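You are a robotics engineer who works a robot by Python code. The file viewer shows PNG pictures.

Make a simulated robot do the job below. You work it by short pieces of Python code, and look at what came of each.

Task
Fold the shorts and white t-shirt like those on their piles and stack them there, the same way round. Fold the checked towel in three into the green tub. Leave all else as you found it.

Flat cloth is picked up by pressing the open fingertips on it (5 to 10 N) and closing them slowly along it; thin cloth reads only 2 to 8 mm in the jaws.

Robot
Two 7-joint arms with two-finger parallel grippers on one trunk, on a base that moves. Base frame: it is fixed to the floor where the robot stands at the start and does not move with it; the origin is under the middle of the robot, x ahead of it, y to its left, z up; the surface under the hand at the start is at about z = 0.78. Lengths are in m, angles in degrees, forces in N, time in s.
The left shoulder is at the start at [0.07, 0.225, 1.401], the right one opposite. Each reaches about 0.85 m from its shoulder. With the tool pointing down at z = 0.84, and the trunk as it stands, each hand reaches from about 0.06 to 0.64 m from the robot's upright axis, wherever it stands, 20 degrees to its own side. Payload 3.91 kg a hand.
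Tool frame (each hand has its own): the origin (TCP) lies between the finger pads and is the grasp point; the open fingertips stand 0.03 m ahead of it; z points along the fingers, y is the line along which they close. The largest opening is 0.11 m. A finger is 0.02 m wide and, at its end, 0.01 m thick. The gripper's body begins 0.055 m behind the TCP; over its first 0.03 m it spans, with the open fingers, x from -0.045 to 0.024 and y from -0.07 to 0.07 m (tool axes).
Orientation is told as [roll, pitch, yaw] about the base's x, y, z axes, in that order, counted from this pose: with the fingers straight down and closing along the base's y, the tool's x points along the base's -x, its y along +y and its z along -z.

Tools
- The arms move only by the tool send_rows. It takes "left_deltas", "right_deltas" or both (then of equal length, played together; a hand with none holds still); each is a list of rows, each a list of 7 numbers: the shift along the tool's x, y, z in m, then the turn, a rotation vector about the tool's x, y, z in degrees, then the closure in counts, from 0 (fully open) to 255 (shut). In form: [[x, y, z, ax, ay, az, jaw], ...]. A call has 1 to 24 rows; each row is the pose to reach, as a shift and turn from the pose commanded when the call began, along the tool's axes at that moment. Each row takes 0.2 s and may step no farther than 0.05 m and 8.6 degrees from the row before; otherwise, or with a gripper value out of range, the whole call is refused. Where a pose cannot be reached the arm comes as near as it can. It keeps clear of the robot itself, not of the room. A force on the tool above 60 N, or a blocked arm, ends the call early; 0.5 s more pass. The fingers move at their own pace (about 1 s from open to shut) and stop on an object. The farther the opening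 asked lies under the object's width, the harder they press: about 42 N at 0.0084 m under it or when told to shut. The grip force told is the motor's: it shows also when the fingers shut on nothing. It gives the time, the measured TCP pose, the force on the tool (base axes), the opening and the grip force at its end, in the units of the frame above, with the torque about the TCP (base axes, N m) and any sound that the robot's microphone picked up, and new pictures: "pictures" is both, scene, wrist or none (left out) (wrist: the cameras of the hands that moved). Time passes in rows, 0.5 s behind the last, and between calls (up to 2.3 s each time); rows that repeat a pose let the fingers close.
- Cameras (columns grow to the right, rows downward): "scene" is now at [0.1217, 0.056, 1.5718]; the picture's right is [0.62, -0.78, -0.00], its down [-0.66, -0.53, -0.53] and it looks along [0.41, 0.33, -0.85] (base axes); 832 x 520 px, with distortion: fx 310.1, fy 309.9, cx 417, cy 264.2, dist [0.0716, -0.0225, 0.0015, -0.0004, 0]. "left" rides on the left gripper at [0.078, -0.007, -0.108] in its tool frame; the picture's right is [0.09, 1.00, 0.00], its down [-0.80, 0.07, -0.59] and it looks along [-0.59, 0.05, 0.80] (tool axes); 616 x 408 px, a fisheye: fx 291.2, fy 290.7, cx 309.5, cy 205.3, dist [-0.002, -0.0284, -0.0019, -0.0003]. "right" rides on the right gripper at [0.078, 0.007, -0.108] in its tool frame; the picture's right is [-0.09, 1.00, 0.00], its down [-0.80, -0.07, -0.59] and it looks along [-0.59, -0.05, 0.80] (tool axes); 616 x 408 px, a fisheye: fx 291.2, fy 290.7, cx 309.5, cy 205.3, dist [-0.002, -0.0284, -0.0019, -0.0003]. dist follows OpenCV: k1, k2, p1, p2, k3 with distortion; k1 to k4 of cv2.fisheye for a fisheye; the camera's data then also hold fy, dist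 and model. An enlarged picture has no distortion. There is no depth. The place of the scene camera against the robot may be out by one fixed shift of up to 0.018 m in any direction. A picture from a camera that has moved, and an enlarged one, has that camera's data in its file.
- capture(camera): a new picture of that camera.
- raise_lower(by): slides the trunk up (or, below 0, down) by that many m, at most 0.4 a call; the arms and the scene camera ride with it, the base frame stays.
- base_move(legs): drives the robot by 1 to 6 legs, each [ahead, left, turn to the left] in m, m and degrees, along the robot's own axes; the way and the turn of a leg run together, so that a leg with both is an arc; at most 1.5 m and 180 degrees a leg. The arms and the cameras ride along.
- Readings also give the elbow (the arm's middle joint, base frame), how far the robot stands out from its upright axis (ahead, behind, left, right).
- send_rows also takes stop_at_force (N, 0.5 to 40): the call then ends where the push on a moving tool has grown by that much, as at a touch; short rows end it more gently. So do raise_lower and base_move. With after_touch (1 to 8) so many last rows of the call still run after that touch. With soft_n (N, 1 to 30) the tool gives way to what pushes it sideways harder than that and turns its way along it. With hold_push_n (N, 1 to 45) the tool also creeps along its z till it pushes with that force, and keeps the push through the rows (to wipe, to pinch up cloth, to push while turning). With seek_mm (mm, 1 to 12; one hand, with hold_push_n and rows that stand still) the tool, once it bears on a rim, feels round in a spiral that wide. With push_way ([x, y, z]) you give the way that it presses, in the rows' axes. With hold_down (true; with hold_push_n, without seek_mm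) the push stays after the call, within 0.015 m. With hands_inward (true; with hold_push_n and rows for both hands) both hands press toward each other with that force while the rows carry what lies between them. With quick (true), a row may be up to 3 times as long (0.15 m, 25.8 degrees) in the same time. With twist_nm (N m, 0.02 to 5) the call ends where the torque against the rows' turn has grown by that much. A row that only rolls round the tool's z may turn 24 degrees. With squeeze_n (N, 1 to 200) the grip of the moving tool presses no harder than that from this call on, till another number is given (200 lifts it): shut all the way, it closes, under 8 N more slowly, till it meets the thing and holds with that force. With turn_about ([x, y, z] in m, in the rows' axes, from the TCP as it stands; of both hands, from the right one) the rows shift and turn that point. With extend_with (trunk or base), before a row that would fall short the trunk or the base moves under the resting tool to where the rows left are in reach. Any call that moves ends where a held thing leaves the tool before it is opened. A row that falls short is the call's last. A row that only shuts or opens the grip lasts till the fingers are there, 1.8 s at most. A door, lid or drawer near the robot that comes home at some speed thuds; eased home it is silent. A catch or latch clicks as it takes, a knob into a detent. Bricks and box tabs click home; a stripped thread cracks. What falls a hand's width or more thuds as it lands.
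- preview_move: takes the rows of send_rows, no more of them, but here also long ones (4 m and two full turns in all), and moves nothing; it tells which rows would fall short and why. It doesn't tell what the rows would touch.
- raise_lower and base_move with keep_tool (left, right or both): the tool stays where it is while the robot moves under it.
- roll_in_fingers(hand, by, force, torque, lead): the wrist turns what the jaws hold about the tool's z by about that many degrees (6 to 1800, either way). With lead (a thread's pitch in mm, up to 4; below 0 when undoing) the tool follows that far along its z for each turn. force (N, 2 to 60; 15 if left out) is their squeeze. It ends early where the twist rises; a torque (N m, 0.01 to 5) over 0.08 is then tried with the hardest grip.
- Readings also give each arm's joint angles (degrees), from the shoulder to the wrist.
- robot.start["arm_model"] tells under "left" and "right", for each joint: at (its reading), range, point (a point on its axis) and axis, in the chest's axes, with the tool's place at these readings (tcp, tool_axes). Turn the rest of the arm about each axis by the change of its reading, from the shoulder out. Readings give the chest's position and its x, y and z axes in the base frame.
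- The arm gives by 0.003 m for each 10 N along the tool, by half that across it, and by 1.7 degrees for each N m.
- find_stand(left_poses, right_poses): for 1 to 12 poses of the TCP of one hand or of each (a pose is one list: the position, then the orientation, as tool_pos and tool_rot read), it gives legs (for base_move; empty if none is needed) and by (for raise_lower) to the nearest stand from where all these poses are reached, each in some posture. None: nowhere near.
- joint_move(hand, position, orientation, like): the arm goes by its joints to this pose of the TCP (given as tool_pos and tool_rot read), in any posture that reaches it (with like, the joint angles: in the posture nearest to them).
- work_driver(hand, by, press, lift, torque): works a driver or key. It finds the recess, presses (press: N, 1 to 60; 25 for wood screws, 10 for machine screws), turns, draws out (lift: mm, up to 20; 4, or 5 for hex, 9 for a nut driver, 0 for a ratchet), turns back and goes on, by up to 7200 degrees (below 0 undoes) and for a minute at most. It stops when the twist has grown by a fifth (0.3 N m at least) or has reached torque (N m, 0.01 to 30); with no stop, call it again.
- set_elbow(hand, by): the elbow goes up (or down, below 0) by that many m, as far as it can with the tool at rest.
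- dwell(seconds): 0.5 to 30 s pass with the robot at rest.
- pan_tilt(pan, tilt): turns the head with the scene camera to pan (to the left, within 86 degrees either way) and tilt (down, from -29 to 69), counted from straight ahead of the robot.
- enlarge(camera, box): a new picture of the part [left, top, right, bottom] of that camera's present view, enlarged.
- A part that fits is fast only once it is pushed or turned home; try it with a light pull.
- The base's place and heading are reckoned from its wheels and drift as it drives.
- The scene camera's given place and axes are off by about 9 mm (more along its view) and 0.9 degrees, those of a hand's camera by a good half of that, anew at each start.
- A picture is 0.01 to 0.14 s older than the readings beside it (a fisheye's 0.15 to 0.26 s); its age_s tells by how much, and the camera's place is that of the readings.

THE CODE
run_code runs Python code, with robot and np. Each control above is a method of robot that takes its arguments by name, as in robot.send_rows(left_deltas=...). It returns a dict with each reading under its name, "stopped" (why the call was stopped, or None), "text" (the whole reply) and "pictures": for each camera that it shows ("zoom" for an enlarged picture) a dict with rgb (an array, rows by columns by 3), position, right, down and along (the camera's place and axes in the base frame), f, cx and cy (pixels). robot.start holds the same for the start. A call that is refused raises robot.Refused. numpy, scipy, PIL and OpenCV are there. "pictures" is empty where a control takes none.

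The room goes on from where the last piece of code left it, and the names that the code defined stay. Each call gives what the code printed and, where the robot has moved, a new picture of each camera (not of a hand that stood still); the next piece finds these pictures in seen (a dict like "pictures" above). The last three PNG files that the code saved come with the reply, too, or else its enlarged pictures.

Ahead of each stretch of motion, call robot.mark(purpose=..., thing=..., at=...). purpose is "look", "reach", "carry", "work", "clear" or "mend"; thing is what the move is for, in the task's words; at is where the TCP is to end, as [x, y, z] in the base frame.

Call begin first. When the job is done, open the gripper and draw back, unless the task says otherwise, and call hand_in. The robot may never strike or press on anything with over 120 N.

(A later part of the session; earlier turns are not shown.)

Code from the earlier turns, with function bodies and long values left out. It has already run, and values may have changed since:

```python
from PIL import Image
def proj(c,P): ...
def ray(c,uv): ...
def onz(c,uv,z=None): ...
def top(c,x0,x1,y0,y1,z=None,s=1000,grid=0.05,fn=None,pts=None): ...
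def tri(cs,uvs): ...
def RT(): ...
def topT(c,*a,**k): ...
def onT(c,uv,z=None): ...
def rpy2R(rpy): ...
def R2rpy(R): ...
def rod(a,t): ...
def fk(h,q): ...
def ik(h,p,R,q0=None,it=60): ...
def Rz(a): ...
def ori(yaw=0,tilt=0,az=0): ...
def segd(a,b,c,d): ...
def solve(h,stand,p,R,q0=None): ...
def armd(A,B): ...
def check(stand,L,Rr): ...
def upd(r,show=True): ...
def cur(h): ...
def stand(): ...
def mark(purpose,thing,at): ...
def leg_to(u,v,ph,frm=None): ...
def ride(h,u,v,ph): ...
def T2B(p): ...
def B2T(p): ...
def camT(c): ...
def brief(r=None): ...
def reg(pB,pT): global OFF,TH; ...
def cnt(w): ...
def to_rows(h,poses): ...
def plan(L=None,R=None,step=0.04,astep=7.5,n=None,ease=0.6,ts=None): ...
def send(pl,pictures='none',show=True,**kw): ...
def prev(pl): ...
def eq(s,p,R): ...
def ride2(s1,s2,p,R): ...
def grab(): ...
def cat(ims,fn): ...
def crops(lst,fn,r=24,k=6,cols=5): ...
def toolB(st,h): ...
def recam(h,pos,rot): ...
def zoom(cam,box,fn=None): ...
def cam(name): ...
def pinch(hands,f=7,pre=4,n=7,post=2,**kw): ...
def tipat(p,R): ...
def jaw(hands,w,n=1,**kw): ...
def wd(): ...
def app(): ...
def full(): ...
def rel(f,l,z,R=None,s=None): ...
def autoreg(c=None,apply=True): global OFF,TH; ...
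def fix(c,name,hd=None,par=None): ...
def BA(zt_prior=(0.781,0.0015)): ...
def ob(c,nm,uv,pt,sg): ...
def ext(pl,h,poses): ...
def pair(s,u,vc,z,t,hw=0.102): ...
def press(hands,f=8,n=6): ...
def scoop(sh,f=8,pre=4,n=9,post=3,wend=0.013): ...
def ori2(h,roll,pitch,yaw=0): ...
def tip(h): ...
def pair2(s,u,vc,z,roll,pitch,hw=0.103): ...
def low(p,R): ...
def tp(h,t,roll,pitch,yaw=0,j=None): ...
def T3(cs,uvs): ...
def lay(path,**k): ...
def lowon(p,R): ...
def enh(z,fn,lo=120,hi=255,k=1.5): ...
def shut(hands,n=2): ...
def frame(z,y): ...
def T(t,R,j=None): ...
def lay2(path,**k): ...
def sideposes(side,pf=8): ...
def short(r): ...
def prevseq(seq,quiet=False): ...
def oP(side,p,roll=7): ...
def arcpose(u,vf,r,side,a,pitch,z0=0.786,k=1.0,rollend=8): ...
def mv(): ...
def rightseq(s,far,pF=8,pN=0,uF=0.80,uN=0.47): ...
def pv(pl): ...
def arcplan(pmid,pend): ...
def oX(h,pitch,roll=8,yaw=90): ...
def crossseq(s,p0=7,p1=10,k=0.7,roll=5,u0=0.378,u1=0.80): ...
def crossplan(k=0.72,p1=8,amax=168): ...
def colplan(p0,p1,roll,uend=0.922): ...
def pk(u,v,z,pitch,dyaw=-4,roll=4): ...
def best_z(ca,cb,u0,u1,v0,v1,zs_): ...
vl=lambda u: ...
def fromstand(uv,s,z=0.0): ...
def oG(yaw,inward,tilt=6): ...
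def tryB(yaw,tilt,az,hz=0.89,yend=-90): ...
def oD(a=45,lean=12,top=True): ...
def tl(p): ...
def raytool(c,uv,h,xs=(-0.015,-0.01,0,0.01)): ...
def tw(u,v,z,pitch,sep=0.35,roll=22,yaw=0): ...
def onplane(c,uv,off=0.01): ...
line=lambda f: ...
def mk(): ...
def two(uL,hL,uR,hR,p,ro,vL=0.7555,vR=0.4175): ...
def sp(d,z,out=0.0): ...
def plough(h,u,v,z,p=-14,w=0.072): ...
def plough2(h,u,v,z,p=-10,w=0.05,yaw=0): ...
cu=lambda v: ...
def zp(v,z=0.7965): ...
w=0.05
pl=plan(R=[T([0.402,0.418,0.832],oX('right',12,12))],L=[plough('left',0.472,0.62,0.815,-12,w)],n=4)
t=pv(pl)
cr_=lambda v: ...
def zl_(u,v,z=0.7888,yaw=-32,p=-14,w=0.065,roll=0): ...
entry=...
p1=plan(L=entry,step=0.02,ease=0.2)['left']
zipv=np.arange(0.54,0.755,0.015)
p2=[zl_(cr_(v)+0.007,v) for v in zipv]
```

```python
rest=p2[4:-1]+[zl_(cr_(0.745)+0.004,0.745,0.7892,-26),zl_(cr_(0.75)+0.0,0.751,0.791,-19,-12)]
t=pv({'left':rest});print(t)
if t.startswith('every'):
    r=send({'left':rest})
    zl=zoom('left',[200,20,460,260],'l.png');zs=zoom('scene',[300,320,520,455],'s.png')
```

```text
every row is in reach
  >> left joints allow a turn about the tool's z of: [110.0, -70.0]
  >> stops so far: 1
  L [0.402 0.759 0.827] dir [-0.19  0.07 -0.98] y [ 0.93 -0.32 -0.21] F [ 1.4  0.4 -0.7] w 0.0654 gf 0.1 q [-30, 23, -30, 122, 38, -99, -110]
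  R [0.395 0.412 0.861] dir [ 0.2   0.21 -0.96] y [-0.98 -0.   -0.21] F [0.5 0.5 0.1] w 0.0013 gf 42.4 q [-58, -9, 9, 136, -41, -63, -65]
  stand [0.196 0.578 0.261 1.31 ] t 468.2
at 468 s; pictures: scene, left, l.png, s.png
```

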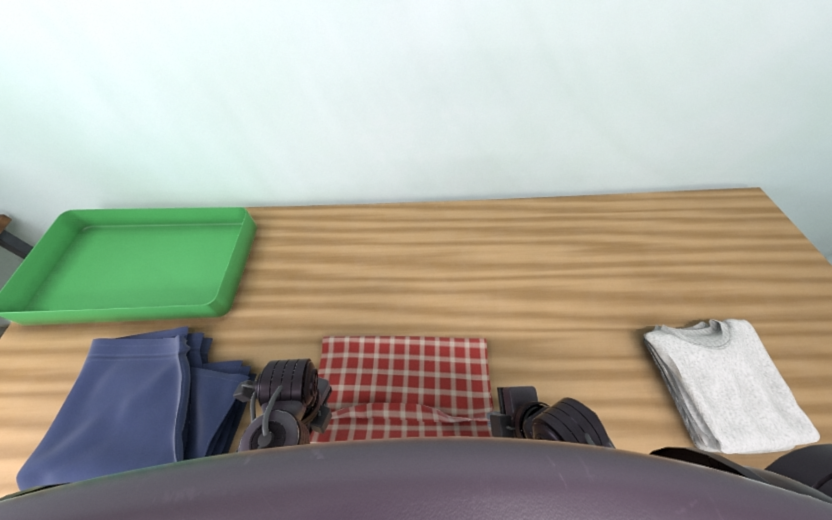

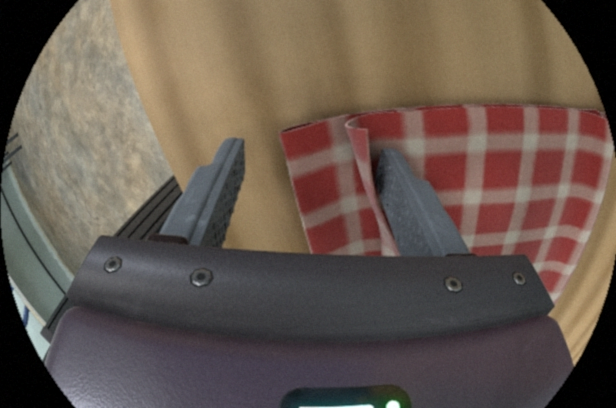

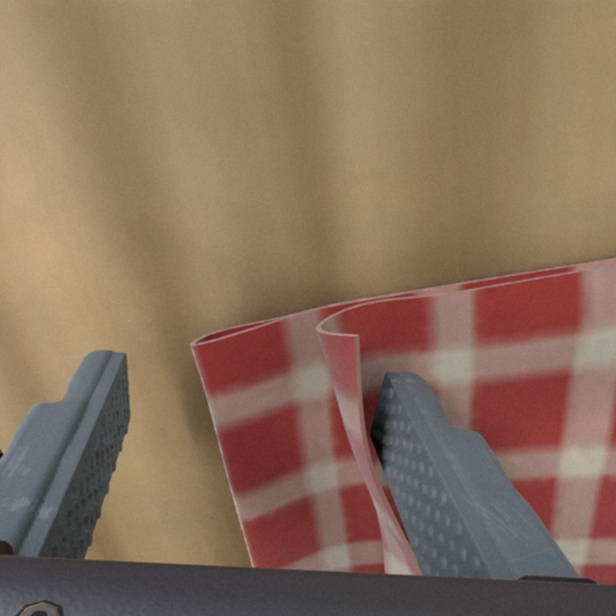

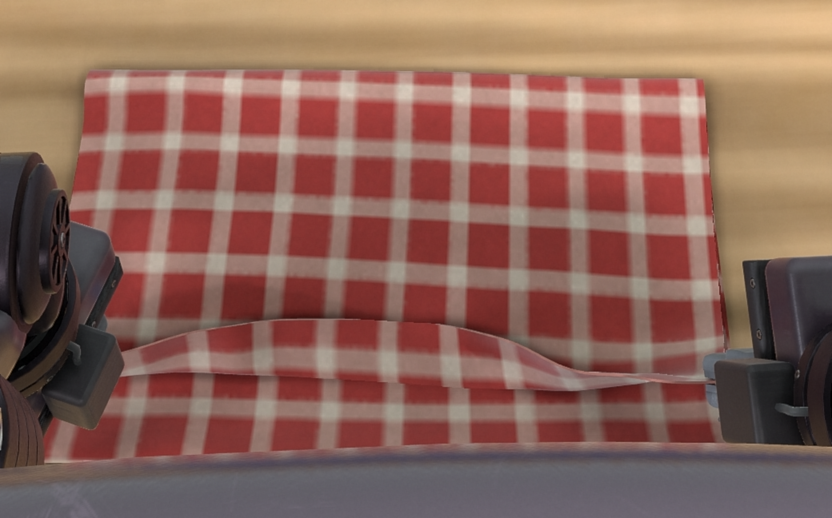

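```python
rows=[zl_(u,0.753,z,yw,p,ww) for u,z,yw,p,ww in [(0.423,0.794,-13,-10,0.058),(0.420,0.797,-7,-8,0.045),(0.419,0.799,-4,-6,0.03),(0.419,0.799,-4,-5,0.016)]]
e=zl_(0.419,0.753,0.799,-4,-5,0.002);rows+=[(e[0],e[1],255)]*4
t=pv({'left':rows});print(t)
if t.startswith('every'):
    r=send({'left':rows})
    zl=zoom('left',[200,50,420,230],'l.png');print(tip('left').round(3),tip('right').round(3))
    Lw=[T([0.411,0.755,0.815],Rz(-4)@oX('left',12,10)),T([0.402,0.757,0.822],Rz(-4)@oX('left',38,15))]
    Rw=[T([0.393,0.417,0.826],Rz(-2)@oX('right',24,13)),T([0.380,0.416,0.822],Rz(-4)@oX('right',38,15))]
    pl=plan(L=Lw,R=Rw);print(pv(pl))
```

```text
every row is in reach
  >> left joints allow a turn about the tool's z of: [130.0, -80.0]
  >> stops so far: 1
  L [0.421 0.752 0.829] dir [-0.09  0.   -1.  ] y [ 0.99 -0.07 -0.09] F [ 0.2 -0.2 -1.4] w 0.0017 gf 42.0 q [-31, 18, -29, 123, 47, -92, -107]
  R [0.395 0.412 0.861] dir [ 0.2   0.21 -0.96] y [-0.98 -0.   -0.2 ] F [0.7 0.8 0.2] w 0.0013 gf 42.1 q [-58, -9, 9, 136, -40, -63, -65]
  stand [0.196 0.578 0.261 1.31 ] t 469.9
[0.418 0.753 0.799] [0.401 0.418 0.832]
every row is in reach
at 470 s; pictures: scene, left, l.png
```

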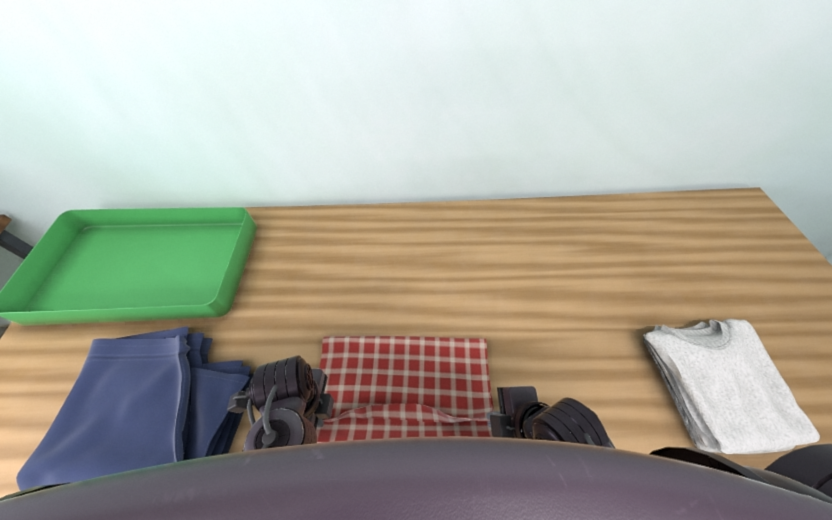

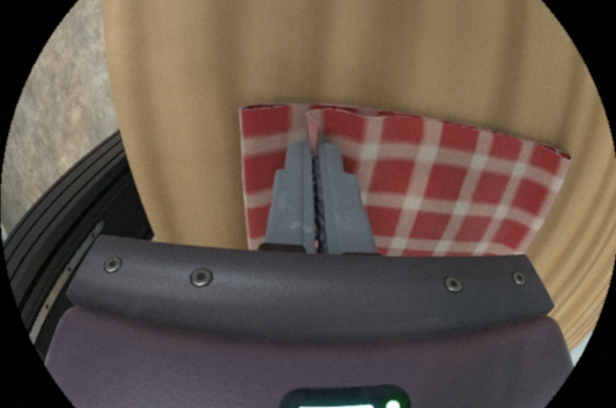

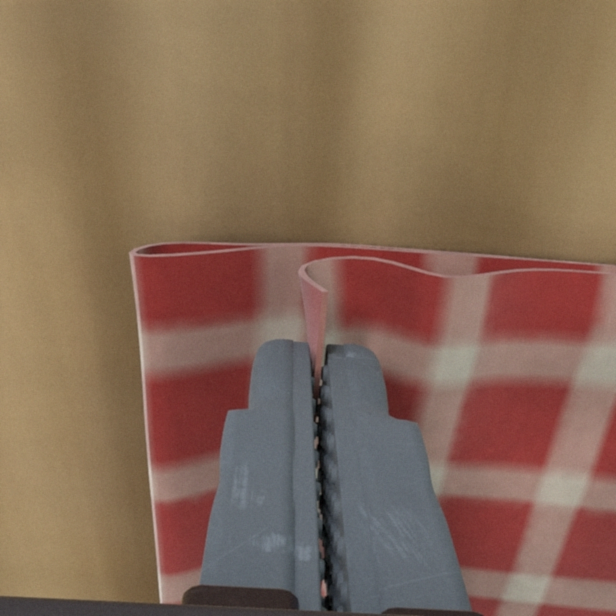

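```python
Lw=[T([0.417,0.755,0.818],Rz(-4)@oX('left',12,10)),T([0.414,0.756,0.826],Rz(-4)@oX('left',42,15))]
Rw=[T([0.397,0.417,0.829],Rz(-2)@oX('right',24,13)),T([0.390,0.416,0.826],Rz(-4)@oX('right',42,15))]
pl=plan(L=Lw,R=Rw);t=pv(pl);print(t)
if t.startswith('every'):
    r=send(pl)
    zr=zoom('right',[130,70,430,290]);zl=zoom('left',[200,40,460,260]);cat([Image.fromarray(zl['rgb']),Image.fromarray(zr['rgb'])],'w.png')
    zs=zoom('scene',[300,320,520,455],'s.png')
```

```text
every row is in reach
  >> left joints allow a turn about the tool's z of: [120.0, -230.0]
  >> right joints allow a turn about the tool's z of: [230.0, -120.0]
  >> stops so far: 1
  L [0.395 0.765 0.848] dir [ 0.63 -0.3  -0.72] y [ 0.74 -0.05  0.67] F [ 1.2 -0.5 -2. ] w 0.0017 gf 41.7 q [-66, 46, -17, 129, 16, -12, -61]
  R [0.369 0.409 0.848] dir [ 0.67  0.21 -0.72] y [-0.74  0.05 -0.67] F [ 1.4 -0.5 -0.1] w 0.0015 gf 41.7 q [-42, 60, -59, 126, 51, -16, -55]
  stand [0.196 0.578 0.261 1.309] t 477.1
at 477 s; pictures: scene, right, left, w.png, s.png
```

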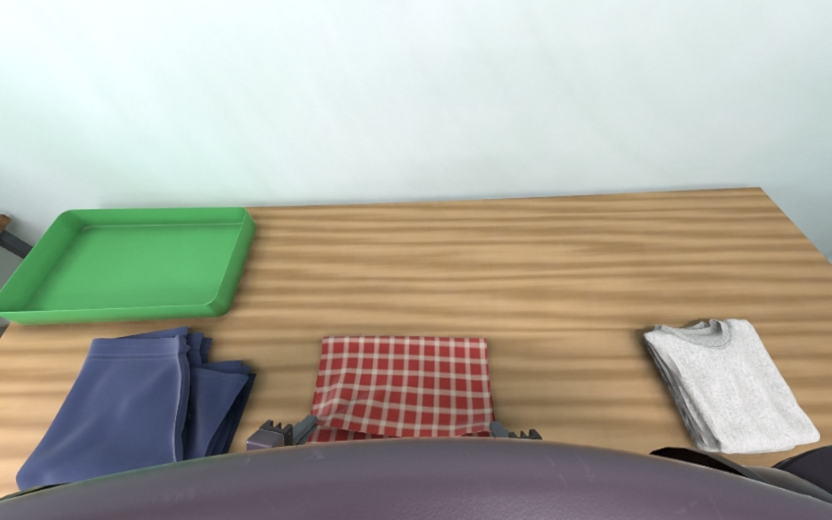

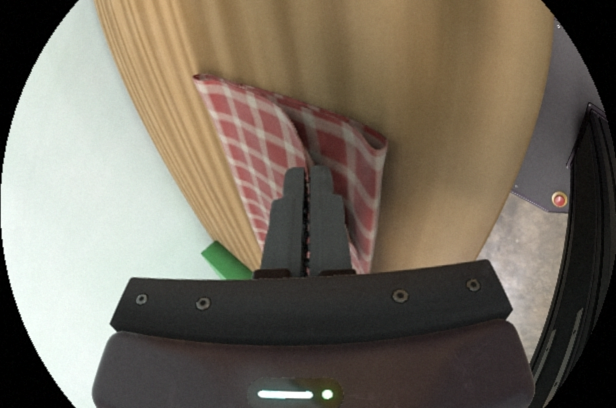

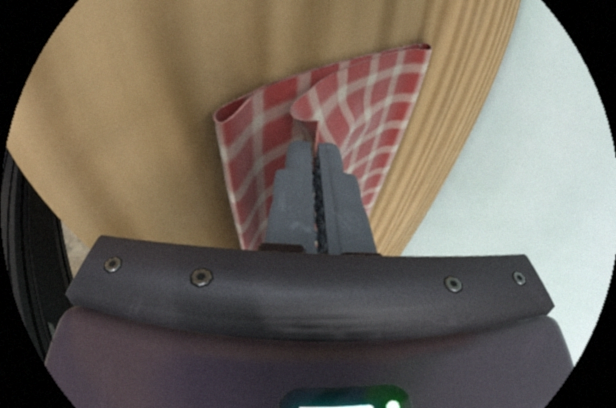

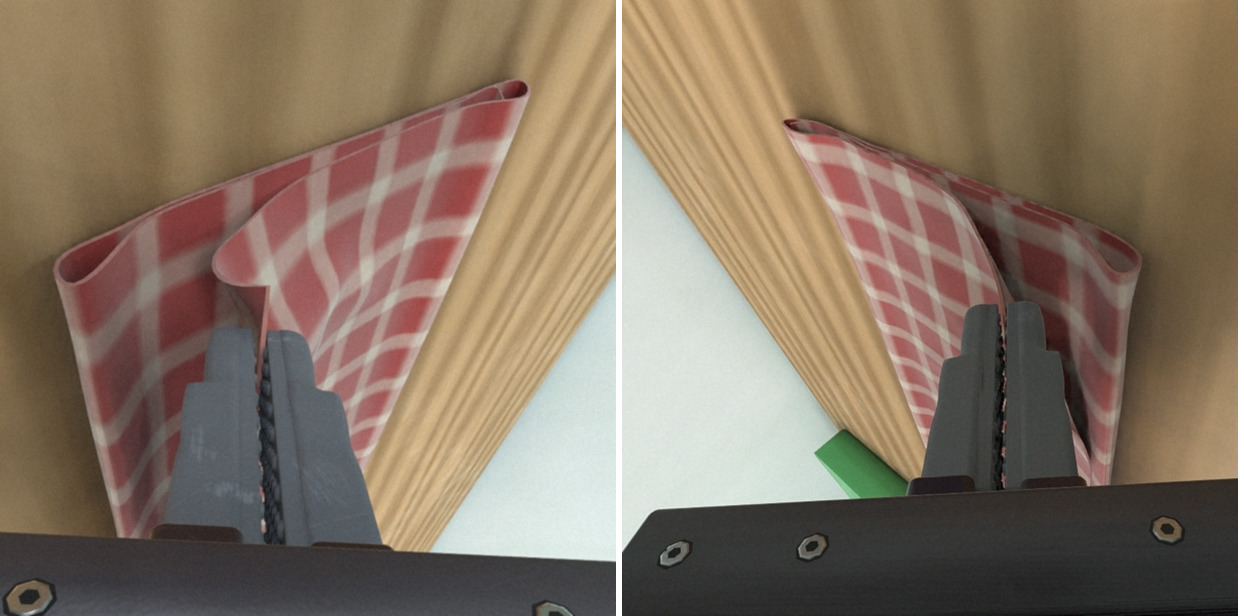

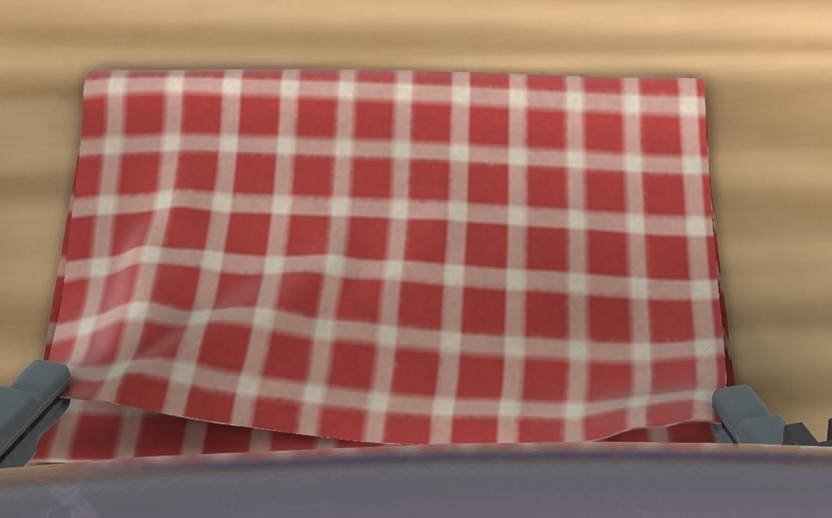

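```python
RL,RR=cur('left')[1],cur('right')[1]
pl=plan(L=[T([0.394,0.756,0.811],RL)],R=[T([0.384,0.417,0.811],RR)],n=3)
j=cnt(0.018)
off={'left':[T([0.394,0.756,0.815],RL,j)]*3+[T([0.384,0.757,0.817],RL,j),T([0.37,0.758,0.822],RL,j)],'right':[T([0.384,0.417,0.815],RR,j)]*3+[T([0.374,0.416,0.817],RR,j),T([0.36,0.415,0.822],RR,j)]}
t=pv({h:pl[h]+off[h] for h in pl});print(t)
if t.startswith('every'):
    r=send(pl,show=False)
    mark('clear','checked towel',off['right'][-1][0]+[-0.07,0,0])
    r=send(off)
    if not r['stopped']:
        upd(robot.base_move(legs=[leg_to(0.125,0.585,0)]));autoreg()
    zr=zoom('right',[130,40,430,290]);zl=zoom('left',[200,20,480,260]);cat([Image.fromarray(zl['rgb']),Image.fromarray(zr['rgb'])],'w.png')
    zs=zoom('scene',[300,280,520,435],'s.png');topT(zs,0.33,0.64,0.35,0.82,z=0.79,s=2000,fn='t.png')
```

```text
every row is in reach
  >> left joints allow a turn about the tool's z of: [120.0, -230.0]
  >> right joints allow a turn about the tool's z of: [230.0, -120.0]
  >> stops so far: 1
  L [0.351 0.767 0.844] dir [ 0.62 -0.3  -0.72] y [ 0.74 -0.05  0.67] F [ 2.8 -0.2 -2.7] w 0.0179 gf 0.1 q [-65, 56, -32, 127, 32, -8, -59]
  R [0.34  0.408 0.843] dir [ 0.67  0.21 -0.72] y [-0.74  0.05 -0.67] F [ 1.9 -1.2 -1.3] w 0.0184 gf 0.2 q [-45, 59, -61, 124, 54, -11, -56]
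  stand [0.196 0.578 0.261 1.311] t 479.7
  >> stops so far: 1
  L [0.278 0.773 0.844] dir [ 0.62 -0.3  -0.72] y [ 0.74 -0.06  0.67] F [ 2.7  1.  -2.1] w 0.0179 gf 0.0 q [-65, 56, -32, 127, 32, -8, -59]
  R [0.265 0.415 0.843] dir [ 0.67  0.21 -0.71] y [-0.74  0.06 -0.67] F [ 1.  -1.9 -0.1] w 0.0184 gf 0.1 q [-45, 59, -61, 124, 54, -11, -56]
  stand [ 0.123  0.588 -0.039  1.311] t 481.2
edge pts 263 v range -0.31 1.0 angle -0.03 u at robot 1.0309
stand [ 0.124  0.588 -0.01   1.311]
at 481 s; pictures: scene, right, left, w.png, s.png, t.png
```

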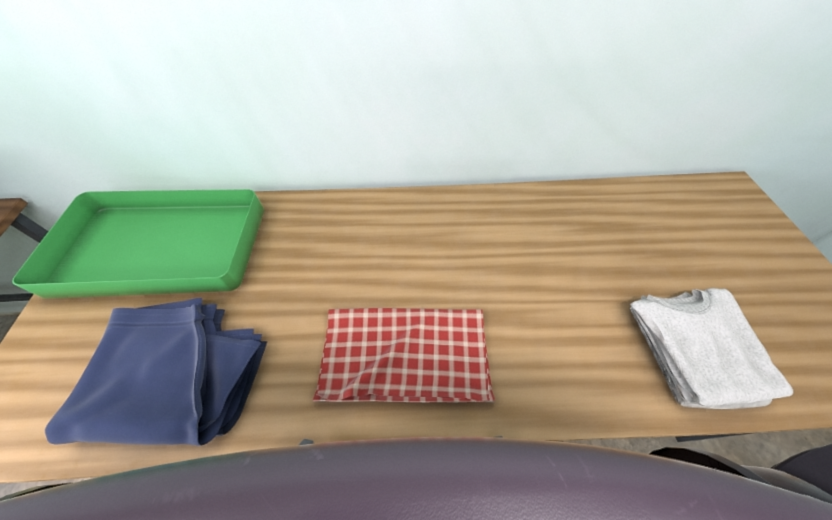

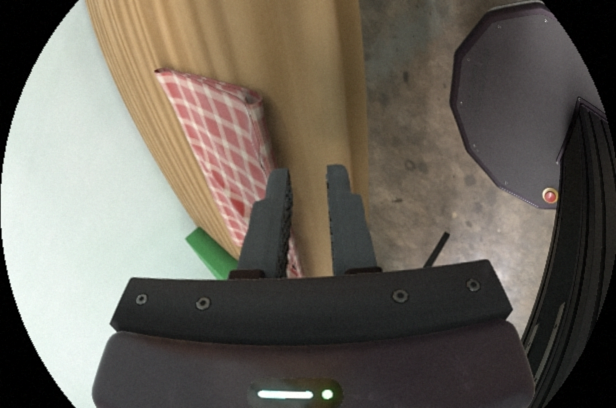

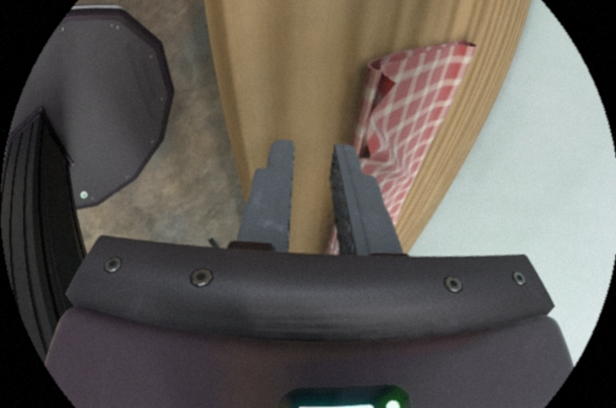

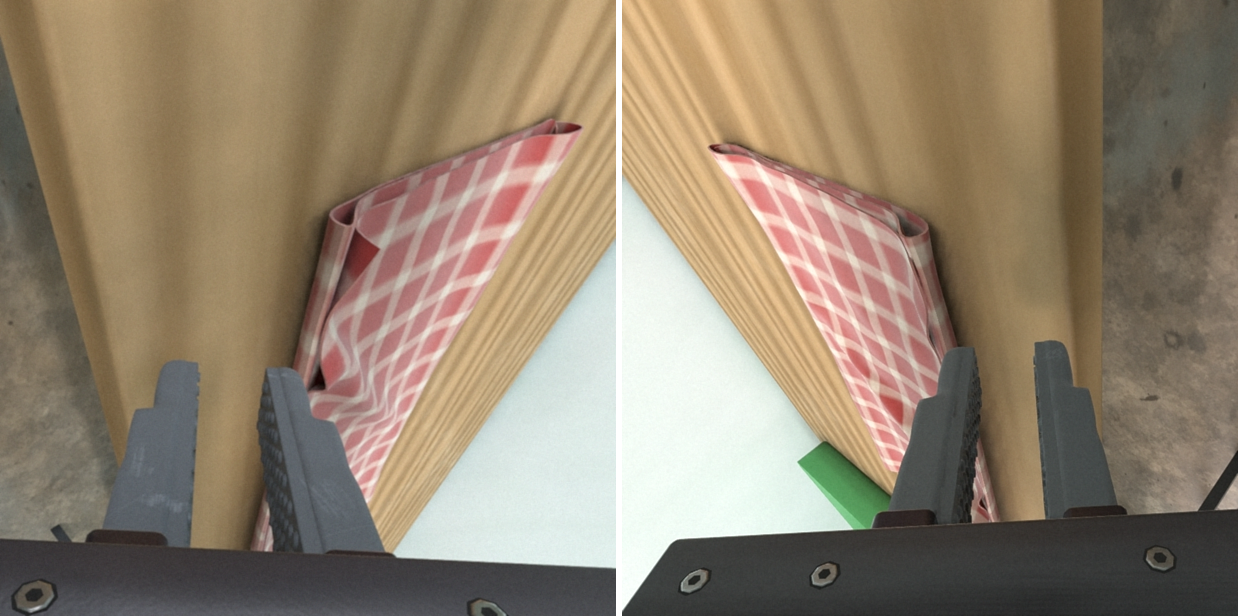

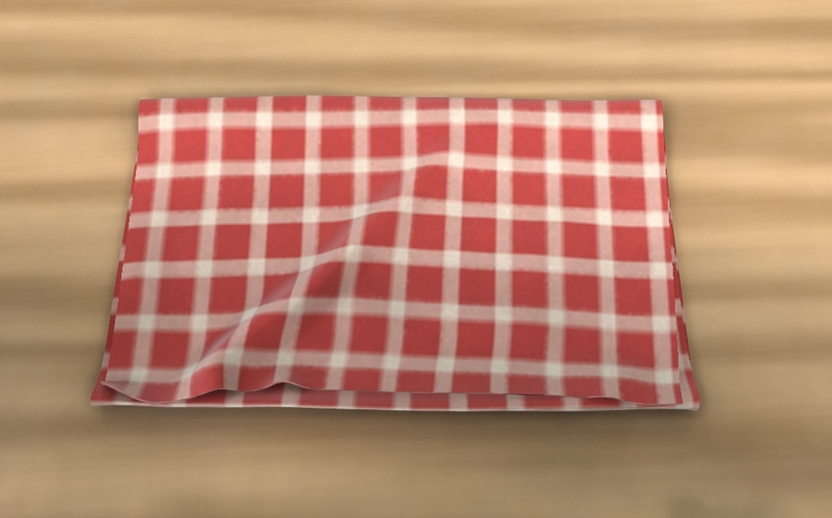

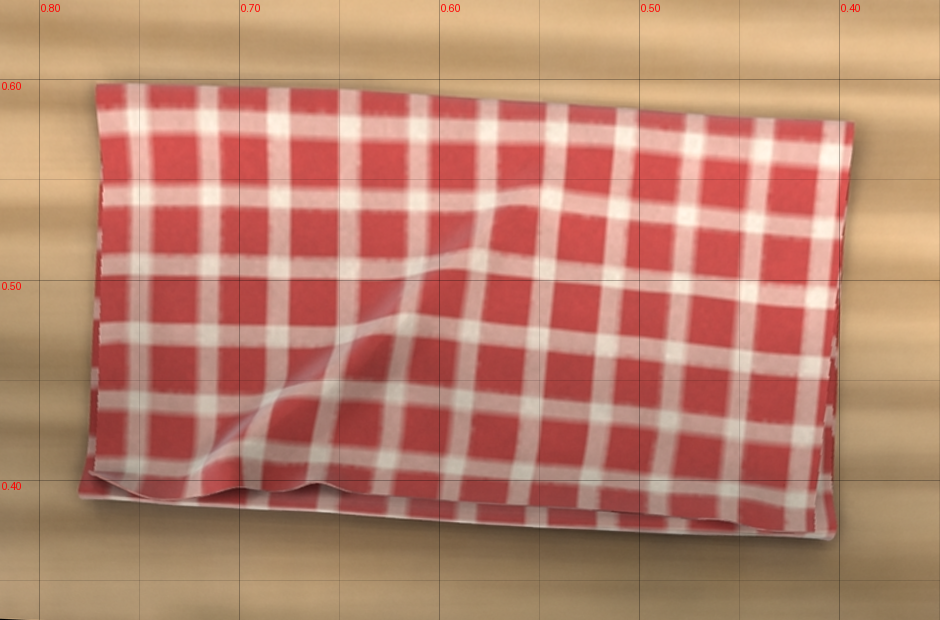

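```python
zt=zoom('scene',[0,170,285,315],'s.png')
cat([topT(zt,0.60,1.05,0.93,1.53,z=0.857,s=1300),topT(zt,0.60,1.05,0.93,1.53,z=0.785,s=1300)],'t.png')
```

```text
at 481 s; pictures: s.png, t.png
```

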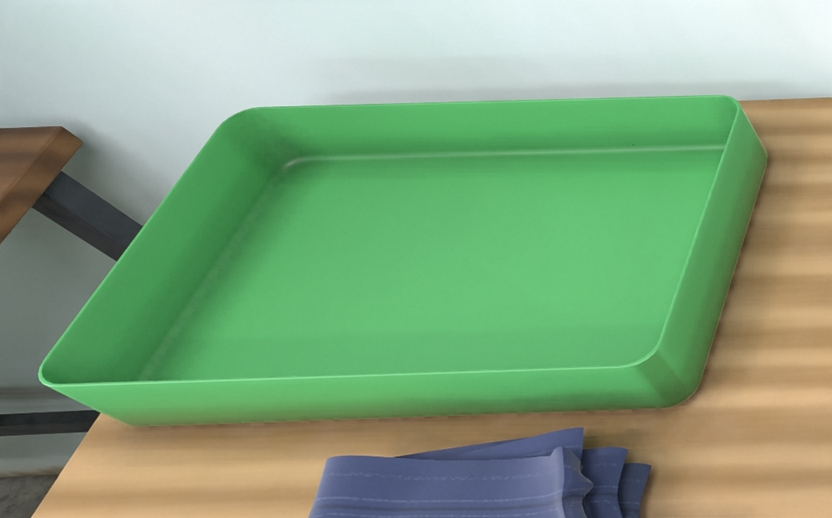

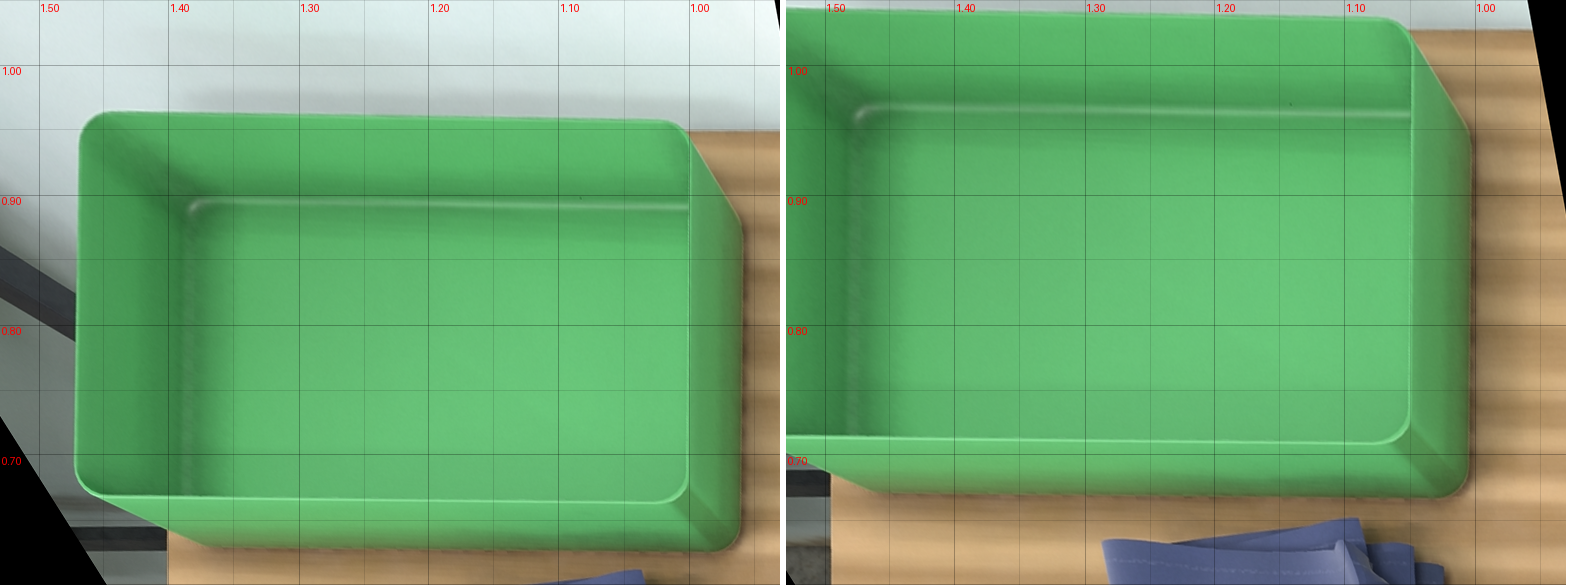

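```python
w=0.054;j=cnt(w)
RL,RR=Rz(-3)@oX('left',2,0),Rz(-3)@oX('right',2,0)
tL=[0.403,0.743,0.80];tR=[0.386,0.432,0.80]
pl=plan(L=[T([0.34,0.757,0.845],Rz(-3)@oX('left',28,10),cnt(0.03)),T([0.398,0.745,0.85],Rz(-3)@oX('left',8,3),j),T([0.403,0.743,0.825],RL,j)],
        R=[T([0.33,0.425,0.845],Rz(-3)@oX('right',28,10),cnt(0.03)),T([0.381,0.431,0.85],Rz(-3)@oX('right',8,3),j),T([0.386,0.432,0.825],RR,j)],step=0.03)
t=pv(pl);print(t,len(pl['left']))
s0=stand();sT=(0.125,1.14,0,1.31);SEP=0.312
seq=[(s0,)+tw(0.36,0.588,0.85,20,SEP,6),(s0,)+tw(0.395,0.588,0.785,2,SEP,0),(s0,)+tw(0.50,0.59,0.93,30,SEP,6),(s0,)+tw(0.62,0.62,1.07,55,SEP,8),(s0,)+tw(0.8,0.69,1.07,60,SEP,8)]
seq+=[(sT,)+tw(u,1.243,z,p,SEP,6) for u,z,p in [(0.915,1.0,62),(0.90,0.95,58),(0.84,0.89,48),(0.79,0.84,33),(0.762,0.803,20),(0.73,0.80,8),(0.715,0.80,4),(0.72,0.92,10)]]
print(prevseq(seq,True)['text'][:600])
if t.startswith('every'):
    mark('reach','checked towel',tipat(tR,RR))
    r=send(pl)
    zl=zoom('left',[160,30,460,250]);zr=zoom('right',[160,50,460,270]);cat([Image.fromarray(zl['rgb']),Image.fromarray(zr['rgb'])],'w.png')
    cat([topT(zl,0.35,0.47,0.68,0.80,z=0.79,s=4500),topT(zr,0.33,0.45,0.38,0.50,z=0.79,s=4500)],'t.png')
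```

```text
every row is in reach 7
every row is in reach
  >> left joints allow a turn about the tool's z of: [110.0, -290.0]
  >> right joints allow a turn about the tool's z of: [280.0, -30.0]
  >> stops so far: 1
  L [0.404 0.743 0.855] dir [ 0.03 -0.   -1.  ] y [ 1.   -0.06  0.03] F [ 1.5  2.7 -1. ] w 0.0538 gf 0.1 q [-31, 4, -8, 125, -28, -92, -56]
  R [0.387 0.432 0.854] dir [ 0.03 -0.   -1.  ] y [-1.    0.05 -0.03] F [-1.1 -0.2  2.3] w 0.0536 gf 0.1 q [-31, -5, 2, 124, -65, -93, -27]
  stand [ 0.124  0.588 -0.01   1.31 ] t 485.0
at 485 s; pictures: scene, right, left, w.png, t.png
```

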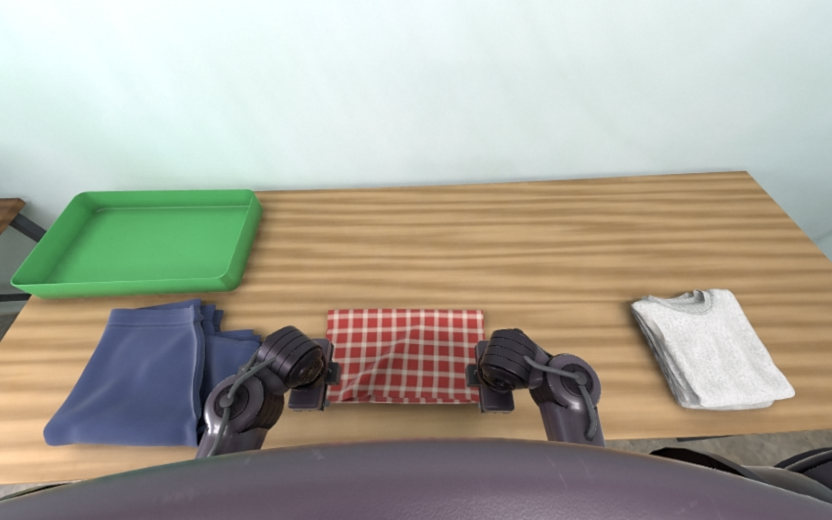

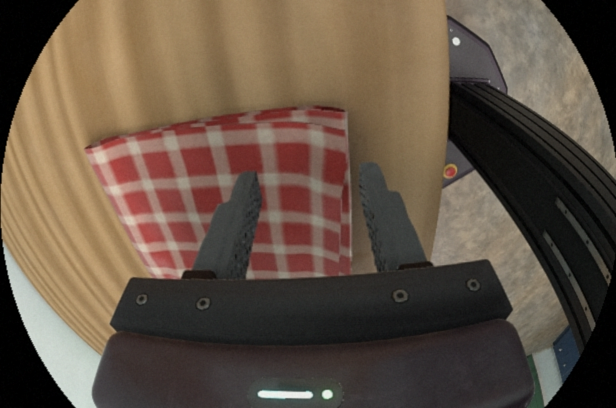

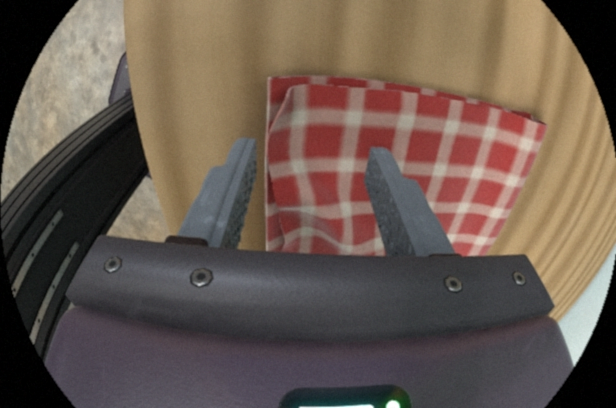

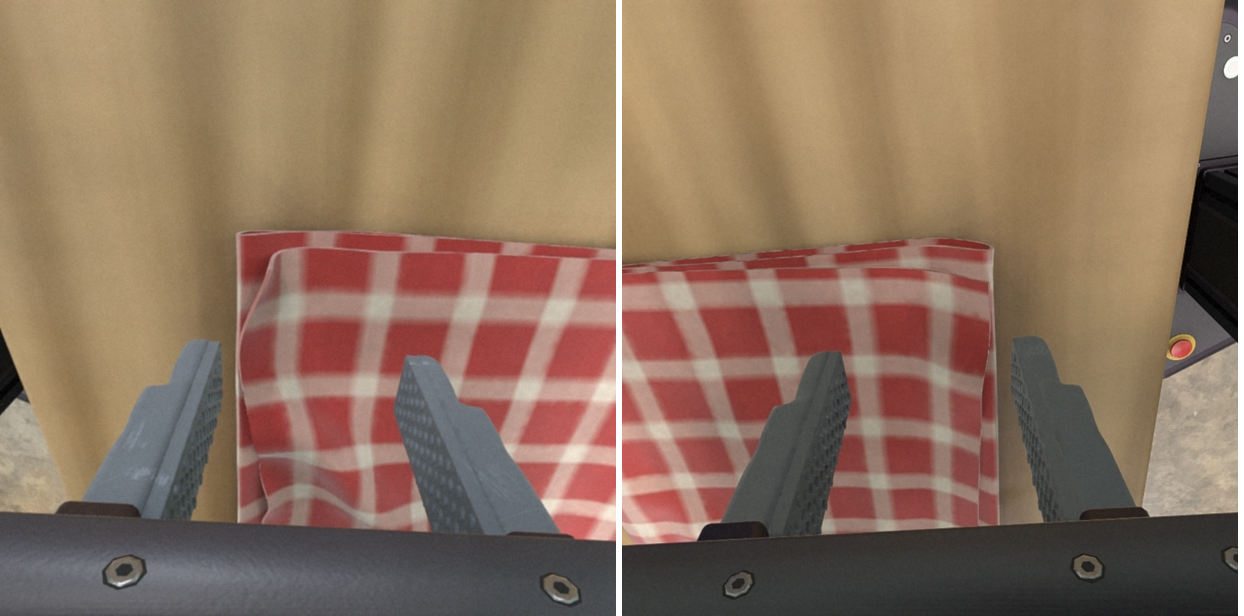

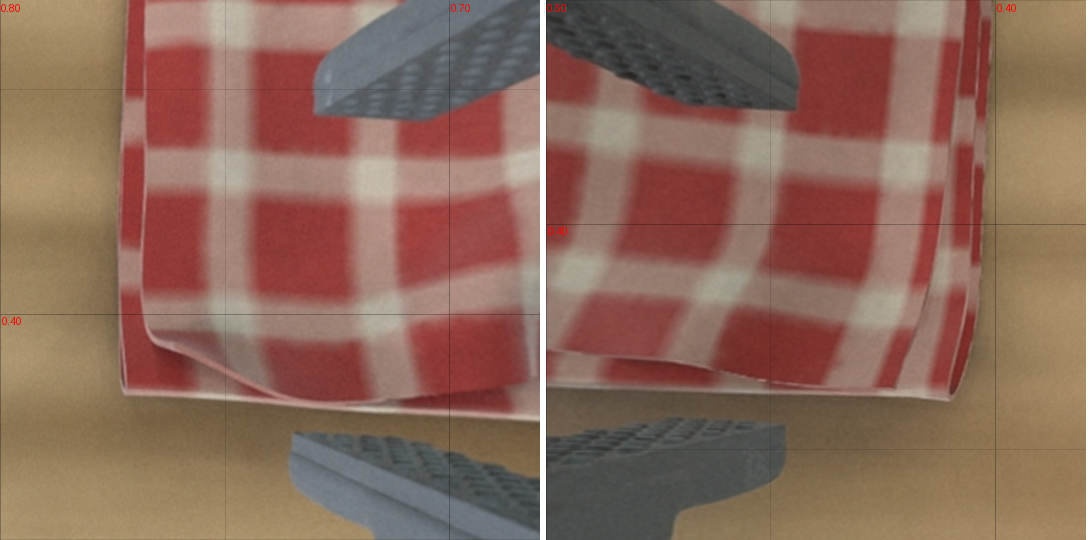

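```python
print(brief())
```

```text
L [0.404 0.743 0.855] dir [ 0.03 -0.   -1.  ] y [ 1.   -0.06  0.03] F [ 1.5  2.7 -1. ] w 0.0538 gf 0.1 q [-31, 4, -8, 125, -28, -92, -56]
  R [0.387 0.432 0.854] dir [ 0.03 -0.   -1.  ] y [-1.    0.05 -0.03] F [-1.1 -0.2  2.3] w 0.0536 gf 0.1 q [-31, -5, 2, 124, -65, -93, -27]
  stand [ 0.124  0.588 -0.01   1.31 ] t 485.0
None
at 485 s; pictures: none, as the robot has not moved
```

```python
cs=cam('scene');cl=cam('left');cr=cam('right')
from PIL import Image
Image.fromarray(cs['rgb']).save('s.png')
Image.fromarray(np.hstack([cl['rgb'],cr['rgb']])).save('w.png')
topT(cs,0.25,1.05,0.25,1.55,z=0.785,s=900,fn='top.png')
```

```text
at 485 s; pictures: s.png, w.png, top.png
```

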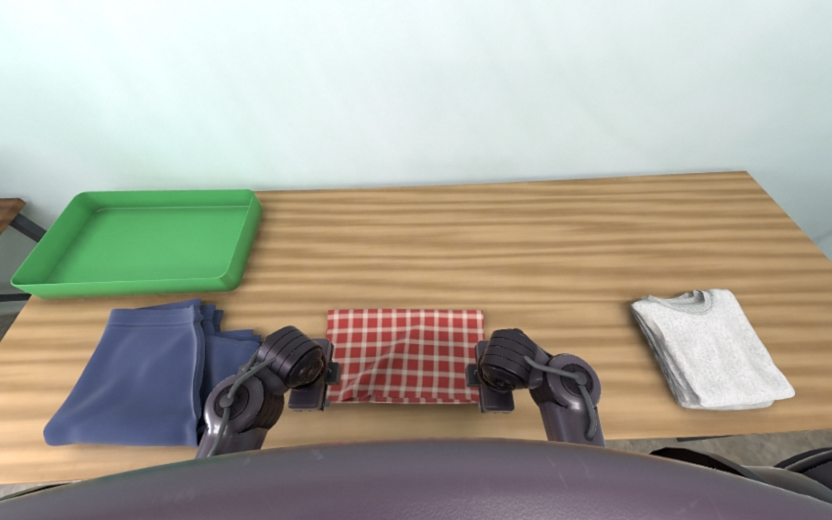

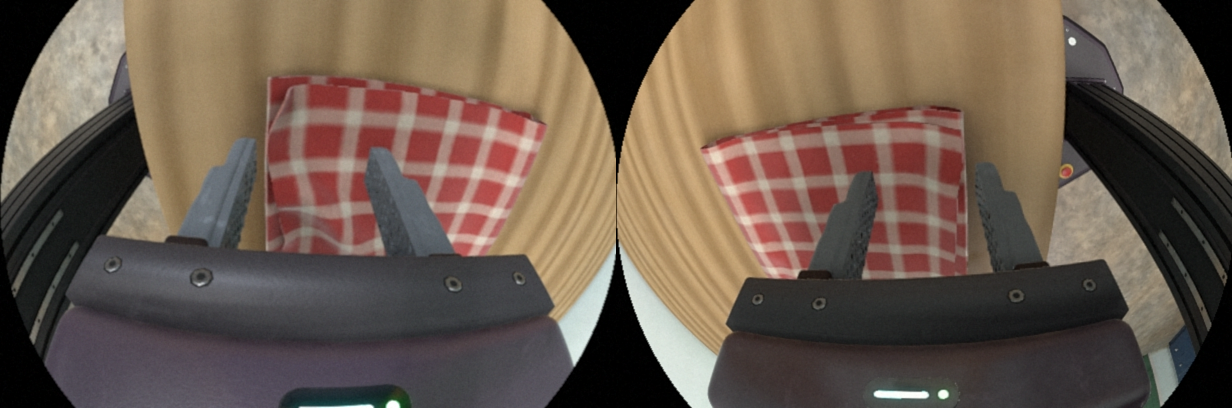

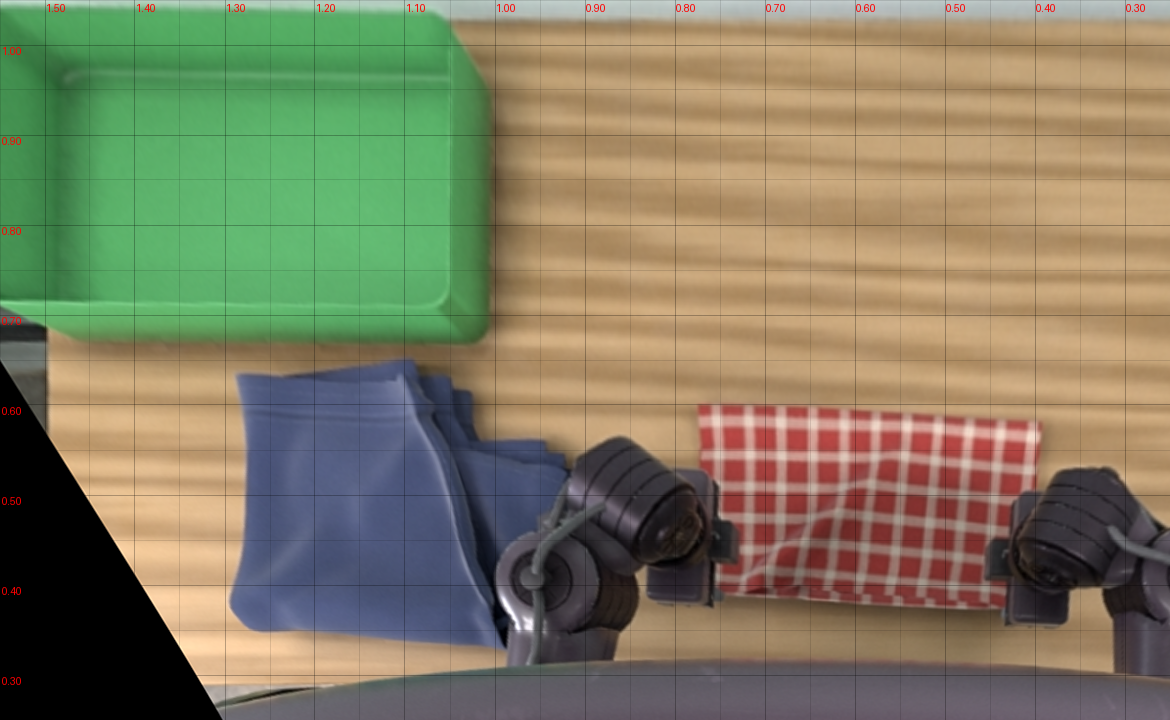

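```python
mark('reach','checked towel',tipat([0.402,0.743,0.789],RL))
pl=plan(L=[T([0.402,0.743,0.789],RL)],R=[T([0.384,0.432,0.789],RR)],step=0.015)
print(pv(pl))
if pv(pl).startswith('every'): r=send(pl)
cl=cam('left');cr=cam('right')
Image.fromarray(np.hstack([cl['rgb'],cr['rgb']])).save('w.png')
```

```text
every row is in reach
  >> left joints allow a turn about the tool's z of: [170.0, -310.0]
  >> right joints allow a turn about the tool's z of: [310.0, -180.0]
  >> stops so far: 1
  L [0.4   0.742 0.818] dir [ 0.04 -0.   -1.  ] y [ 1.   -0.05  0.04] F [ 1.3  0.5 -2.5] w 0.0538 gf 0.1 q [-30, 10, -11, 119, -27, -85, -52]
  R [0.384 0.432 0.819] dir [ 0.03 -0.   -1.  ] y [-1.    0.06 -0.03] F [-0.9  0.1  2. ] w 0.0536 gf 0.1 q [-28, 9, -5, 118, -62, -85, -16]
  stand [ 0.124  0.588 -0.01   1.31 ] t 486.7
at 487 s; pictures: scene, right, left, w.png
```

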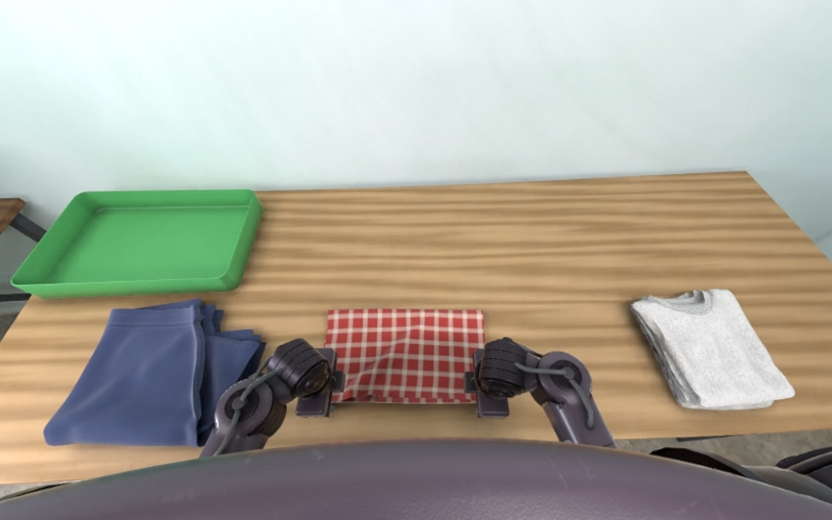

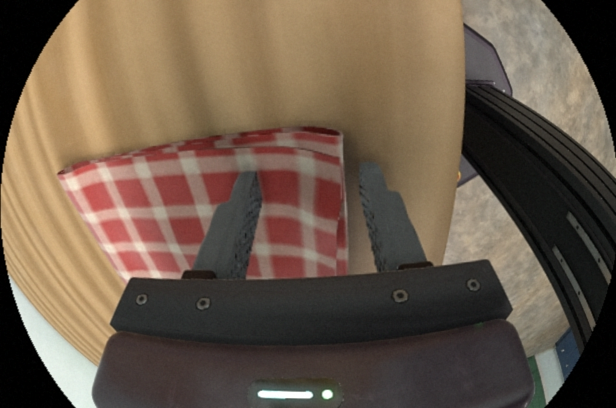

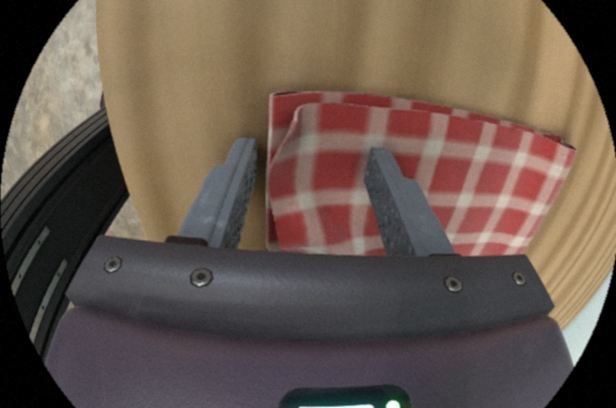

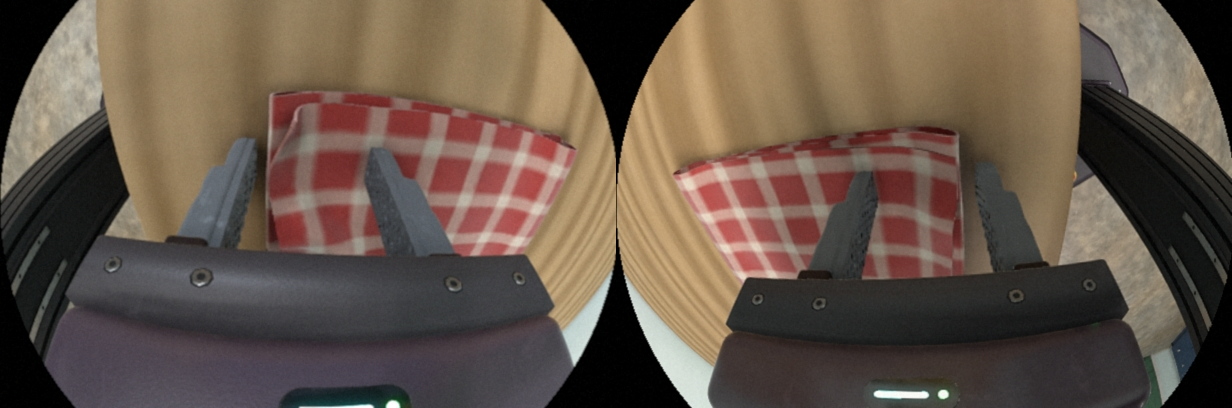

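```python
d=Rz(-3)@np.array([0.018,0,0])
r=scoop({'left':d,'right':d},f=7.5,pre=8,n=10,post=3)
cl=cam('left');cr=cam('right')
a=zoom('left',[200,60,440,260],'zl.png');b=zoom('right',[190,80,430,280],'zr.png')
```

```text
>> left joints allow a turn about the tool's z of: [170.0, -320.0]
  >> right joints allow a turn about the tool's z of: [310.0, -180.0]
  >> stops so far: 1
  L [0.418 0.741 0.812] dir [ 0.04 -0.   -1.  ] y [ 1.   -0.05  0.04] F [-0.5 -0.8  7.5] w 0.0049 gf 7.9 q [-27, 9, -11, 116, -27, -85, -52]
  R [0.402 0.431 0.815] dir [ 0.04 -0.   -1.  ] y [-1.    0.05 -0.04] F [-1.3 -1.4  7.8] w 0.0032 gf 41.8 q [-25, 8, -5, 115, -63, -85, -17]
  stand [ 0.124  0.588 -0.01   1.31 ] t 495.8
at 496 s; pictures: scene, right, left, zl.png, zr.png
```

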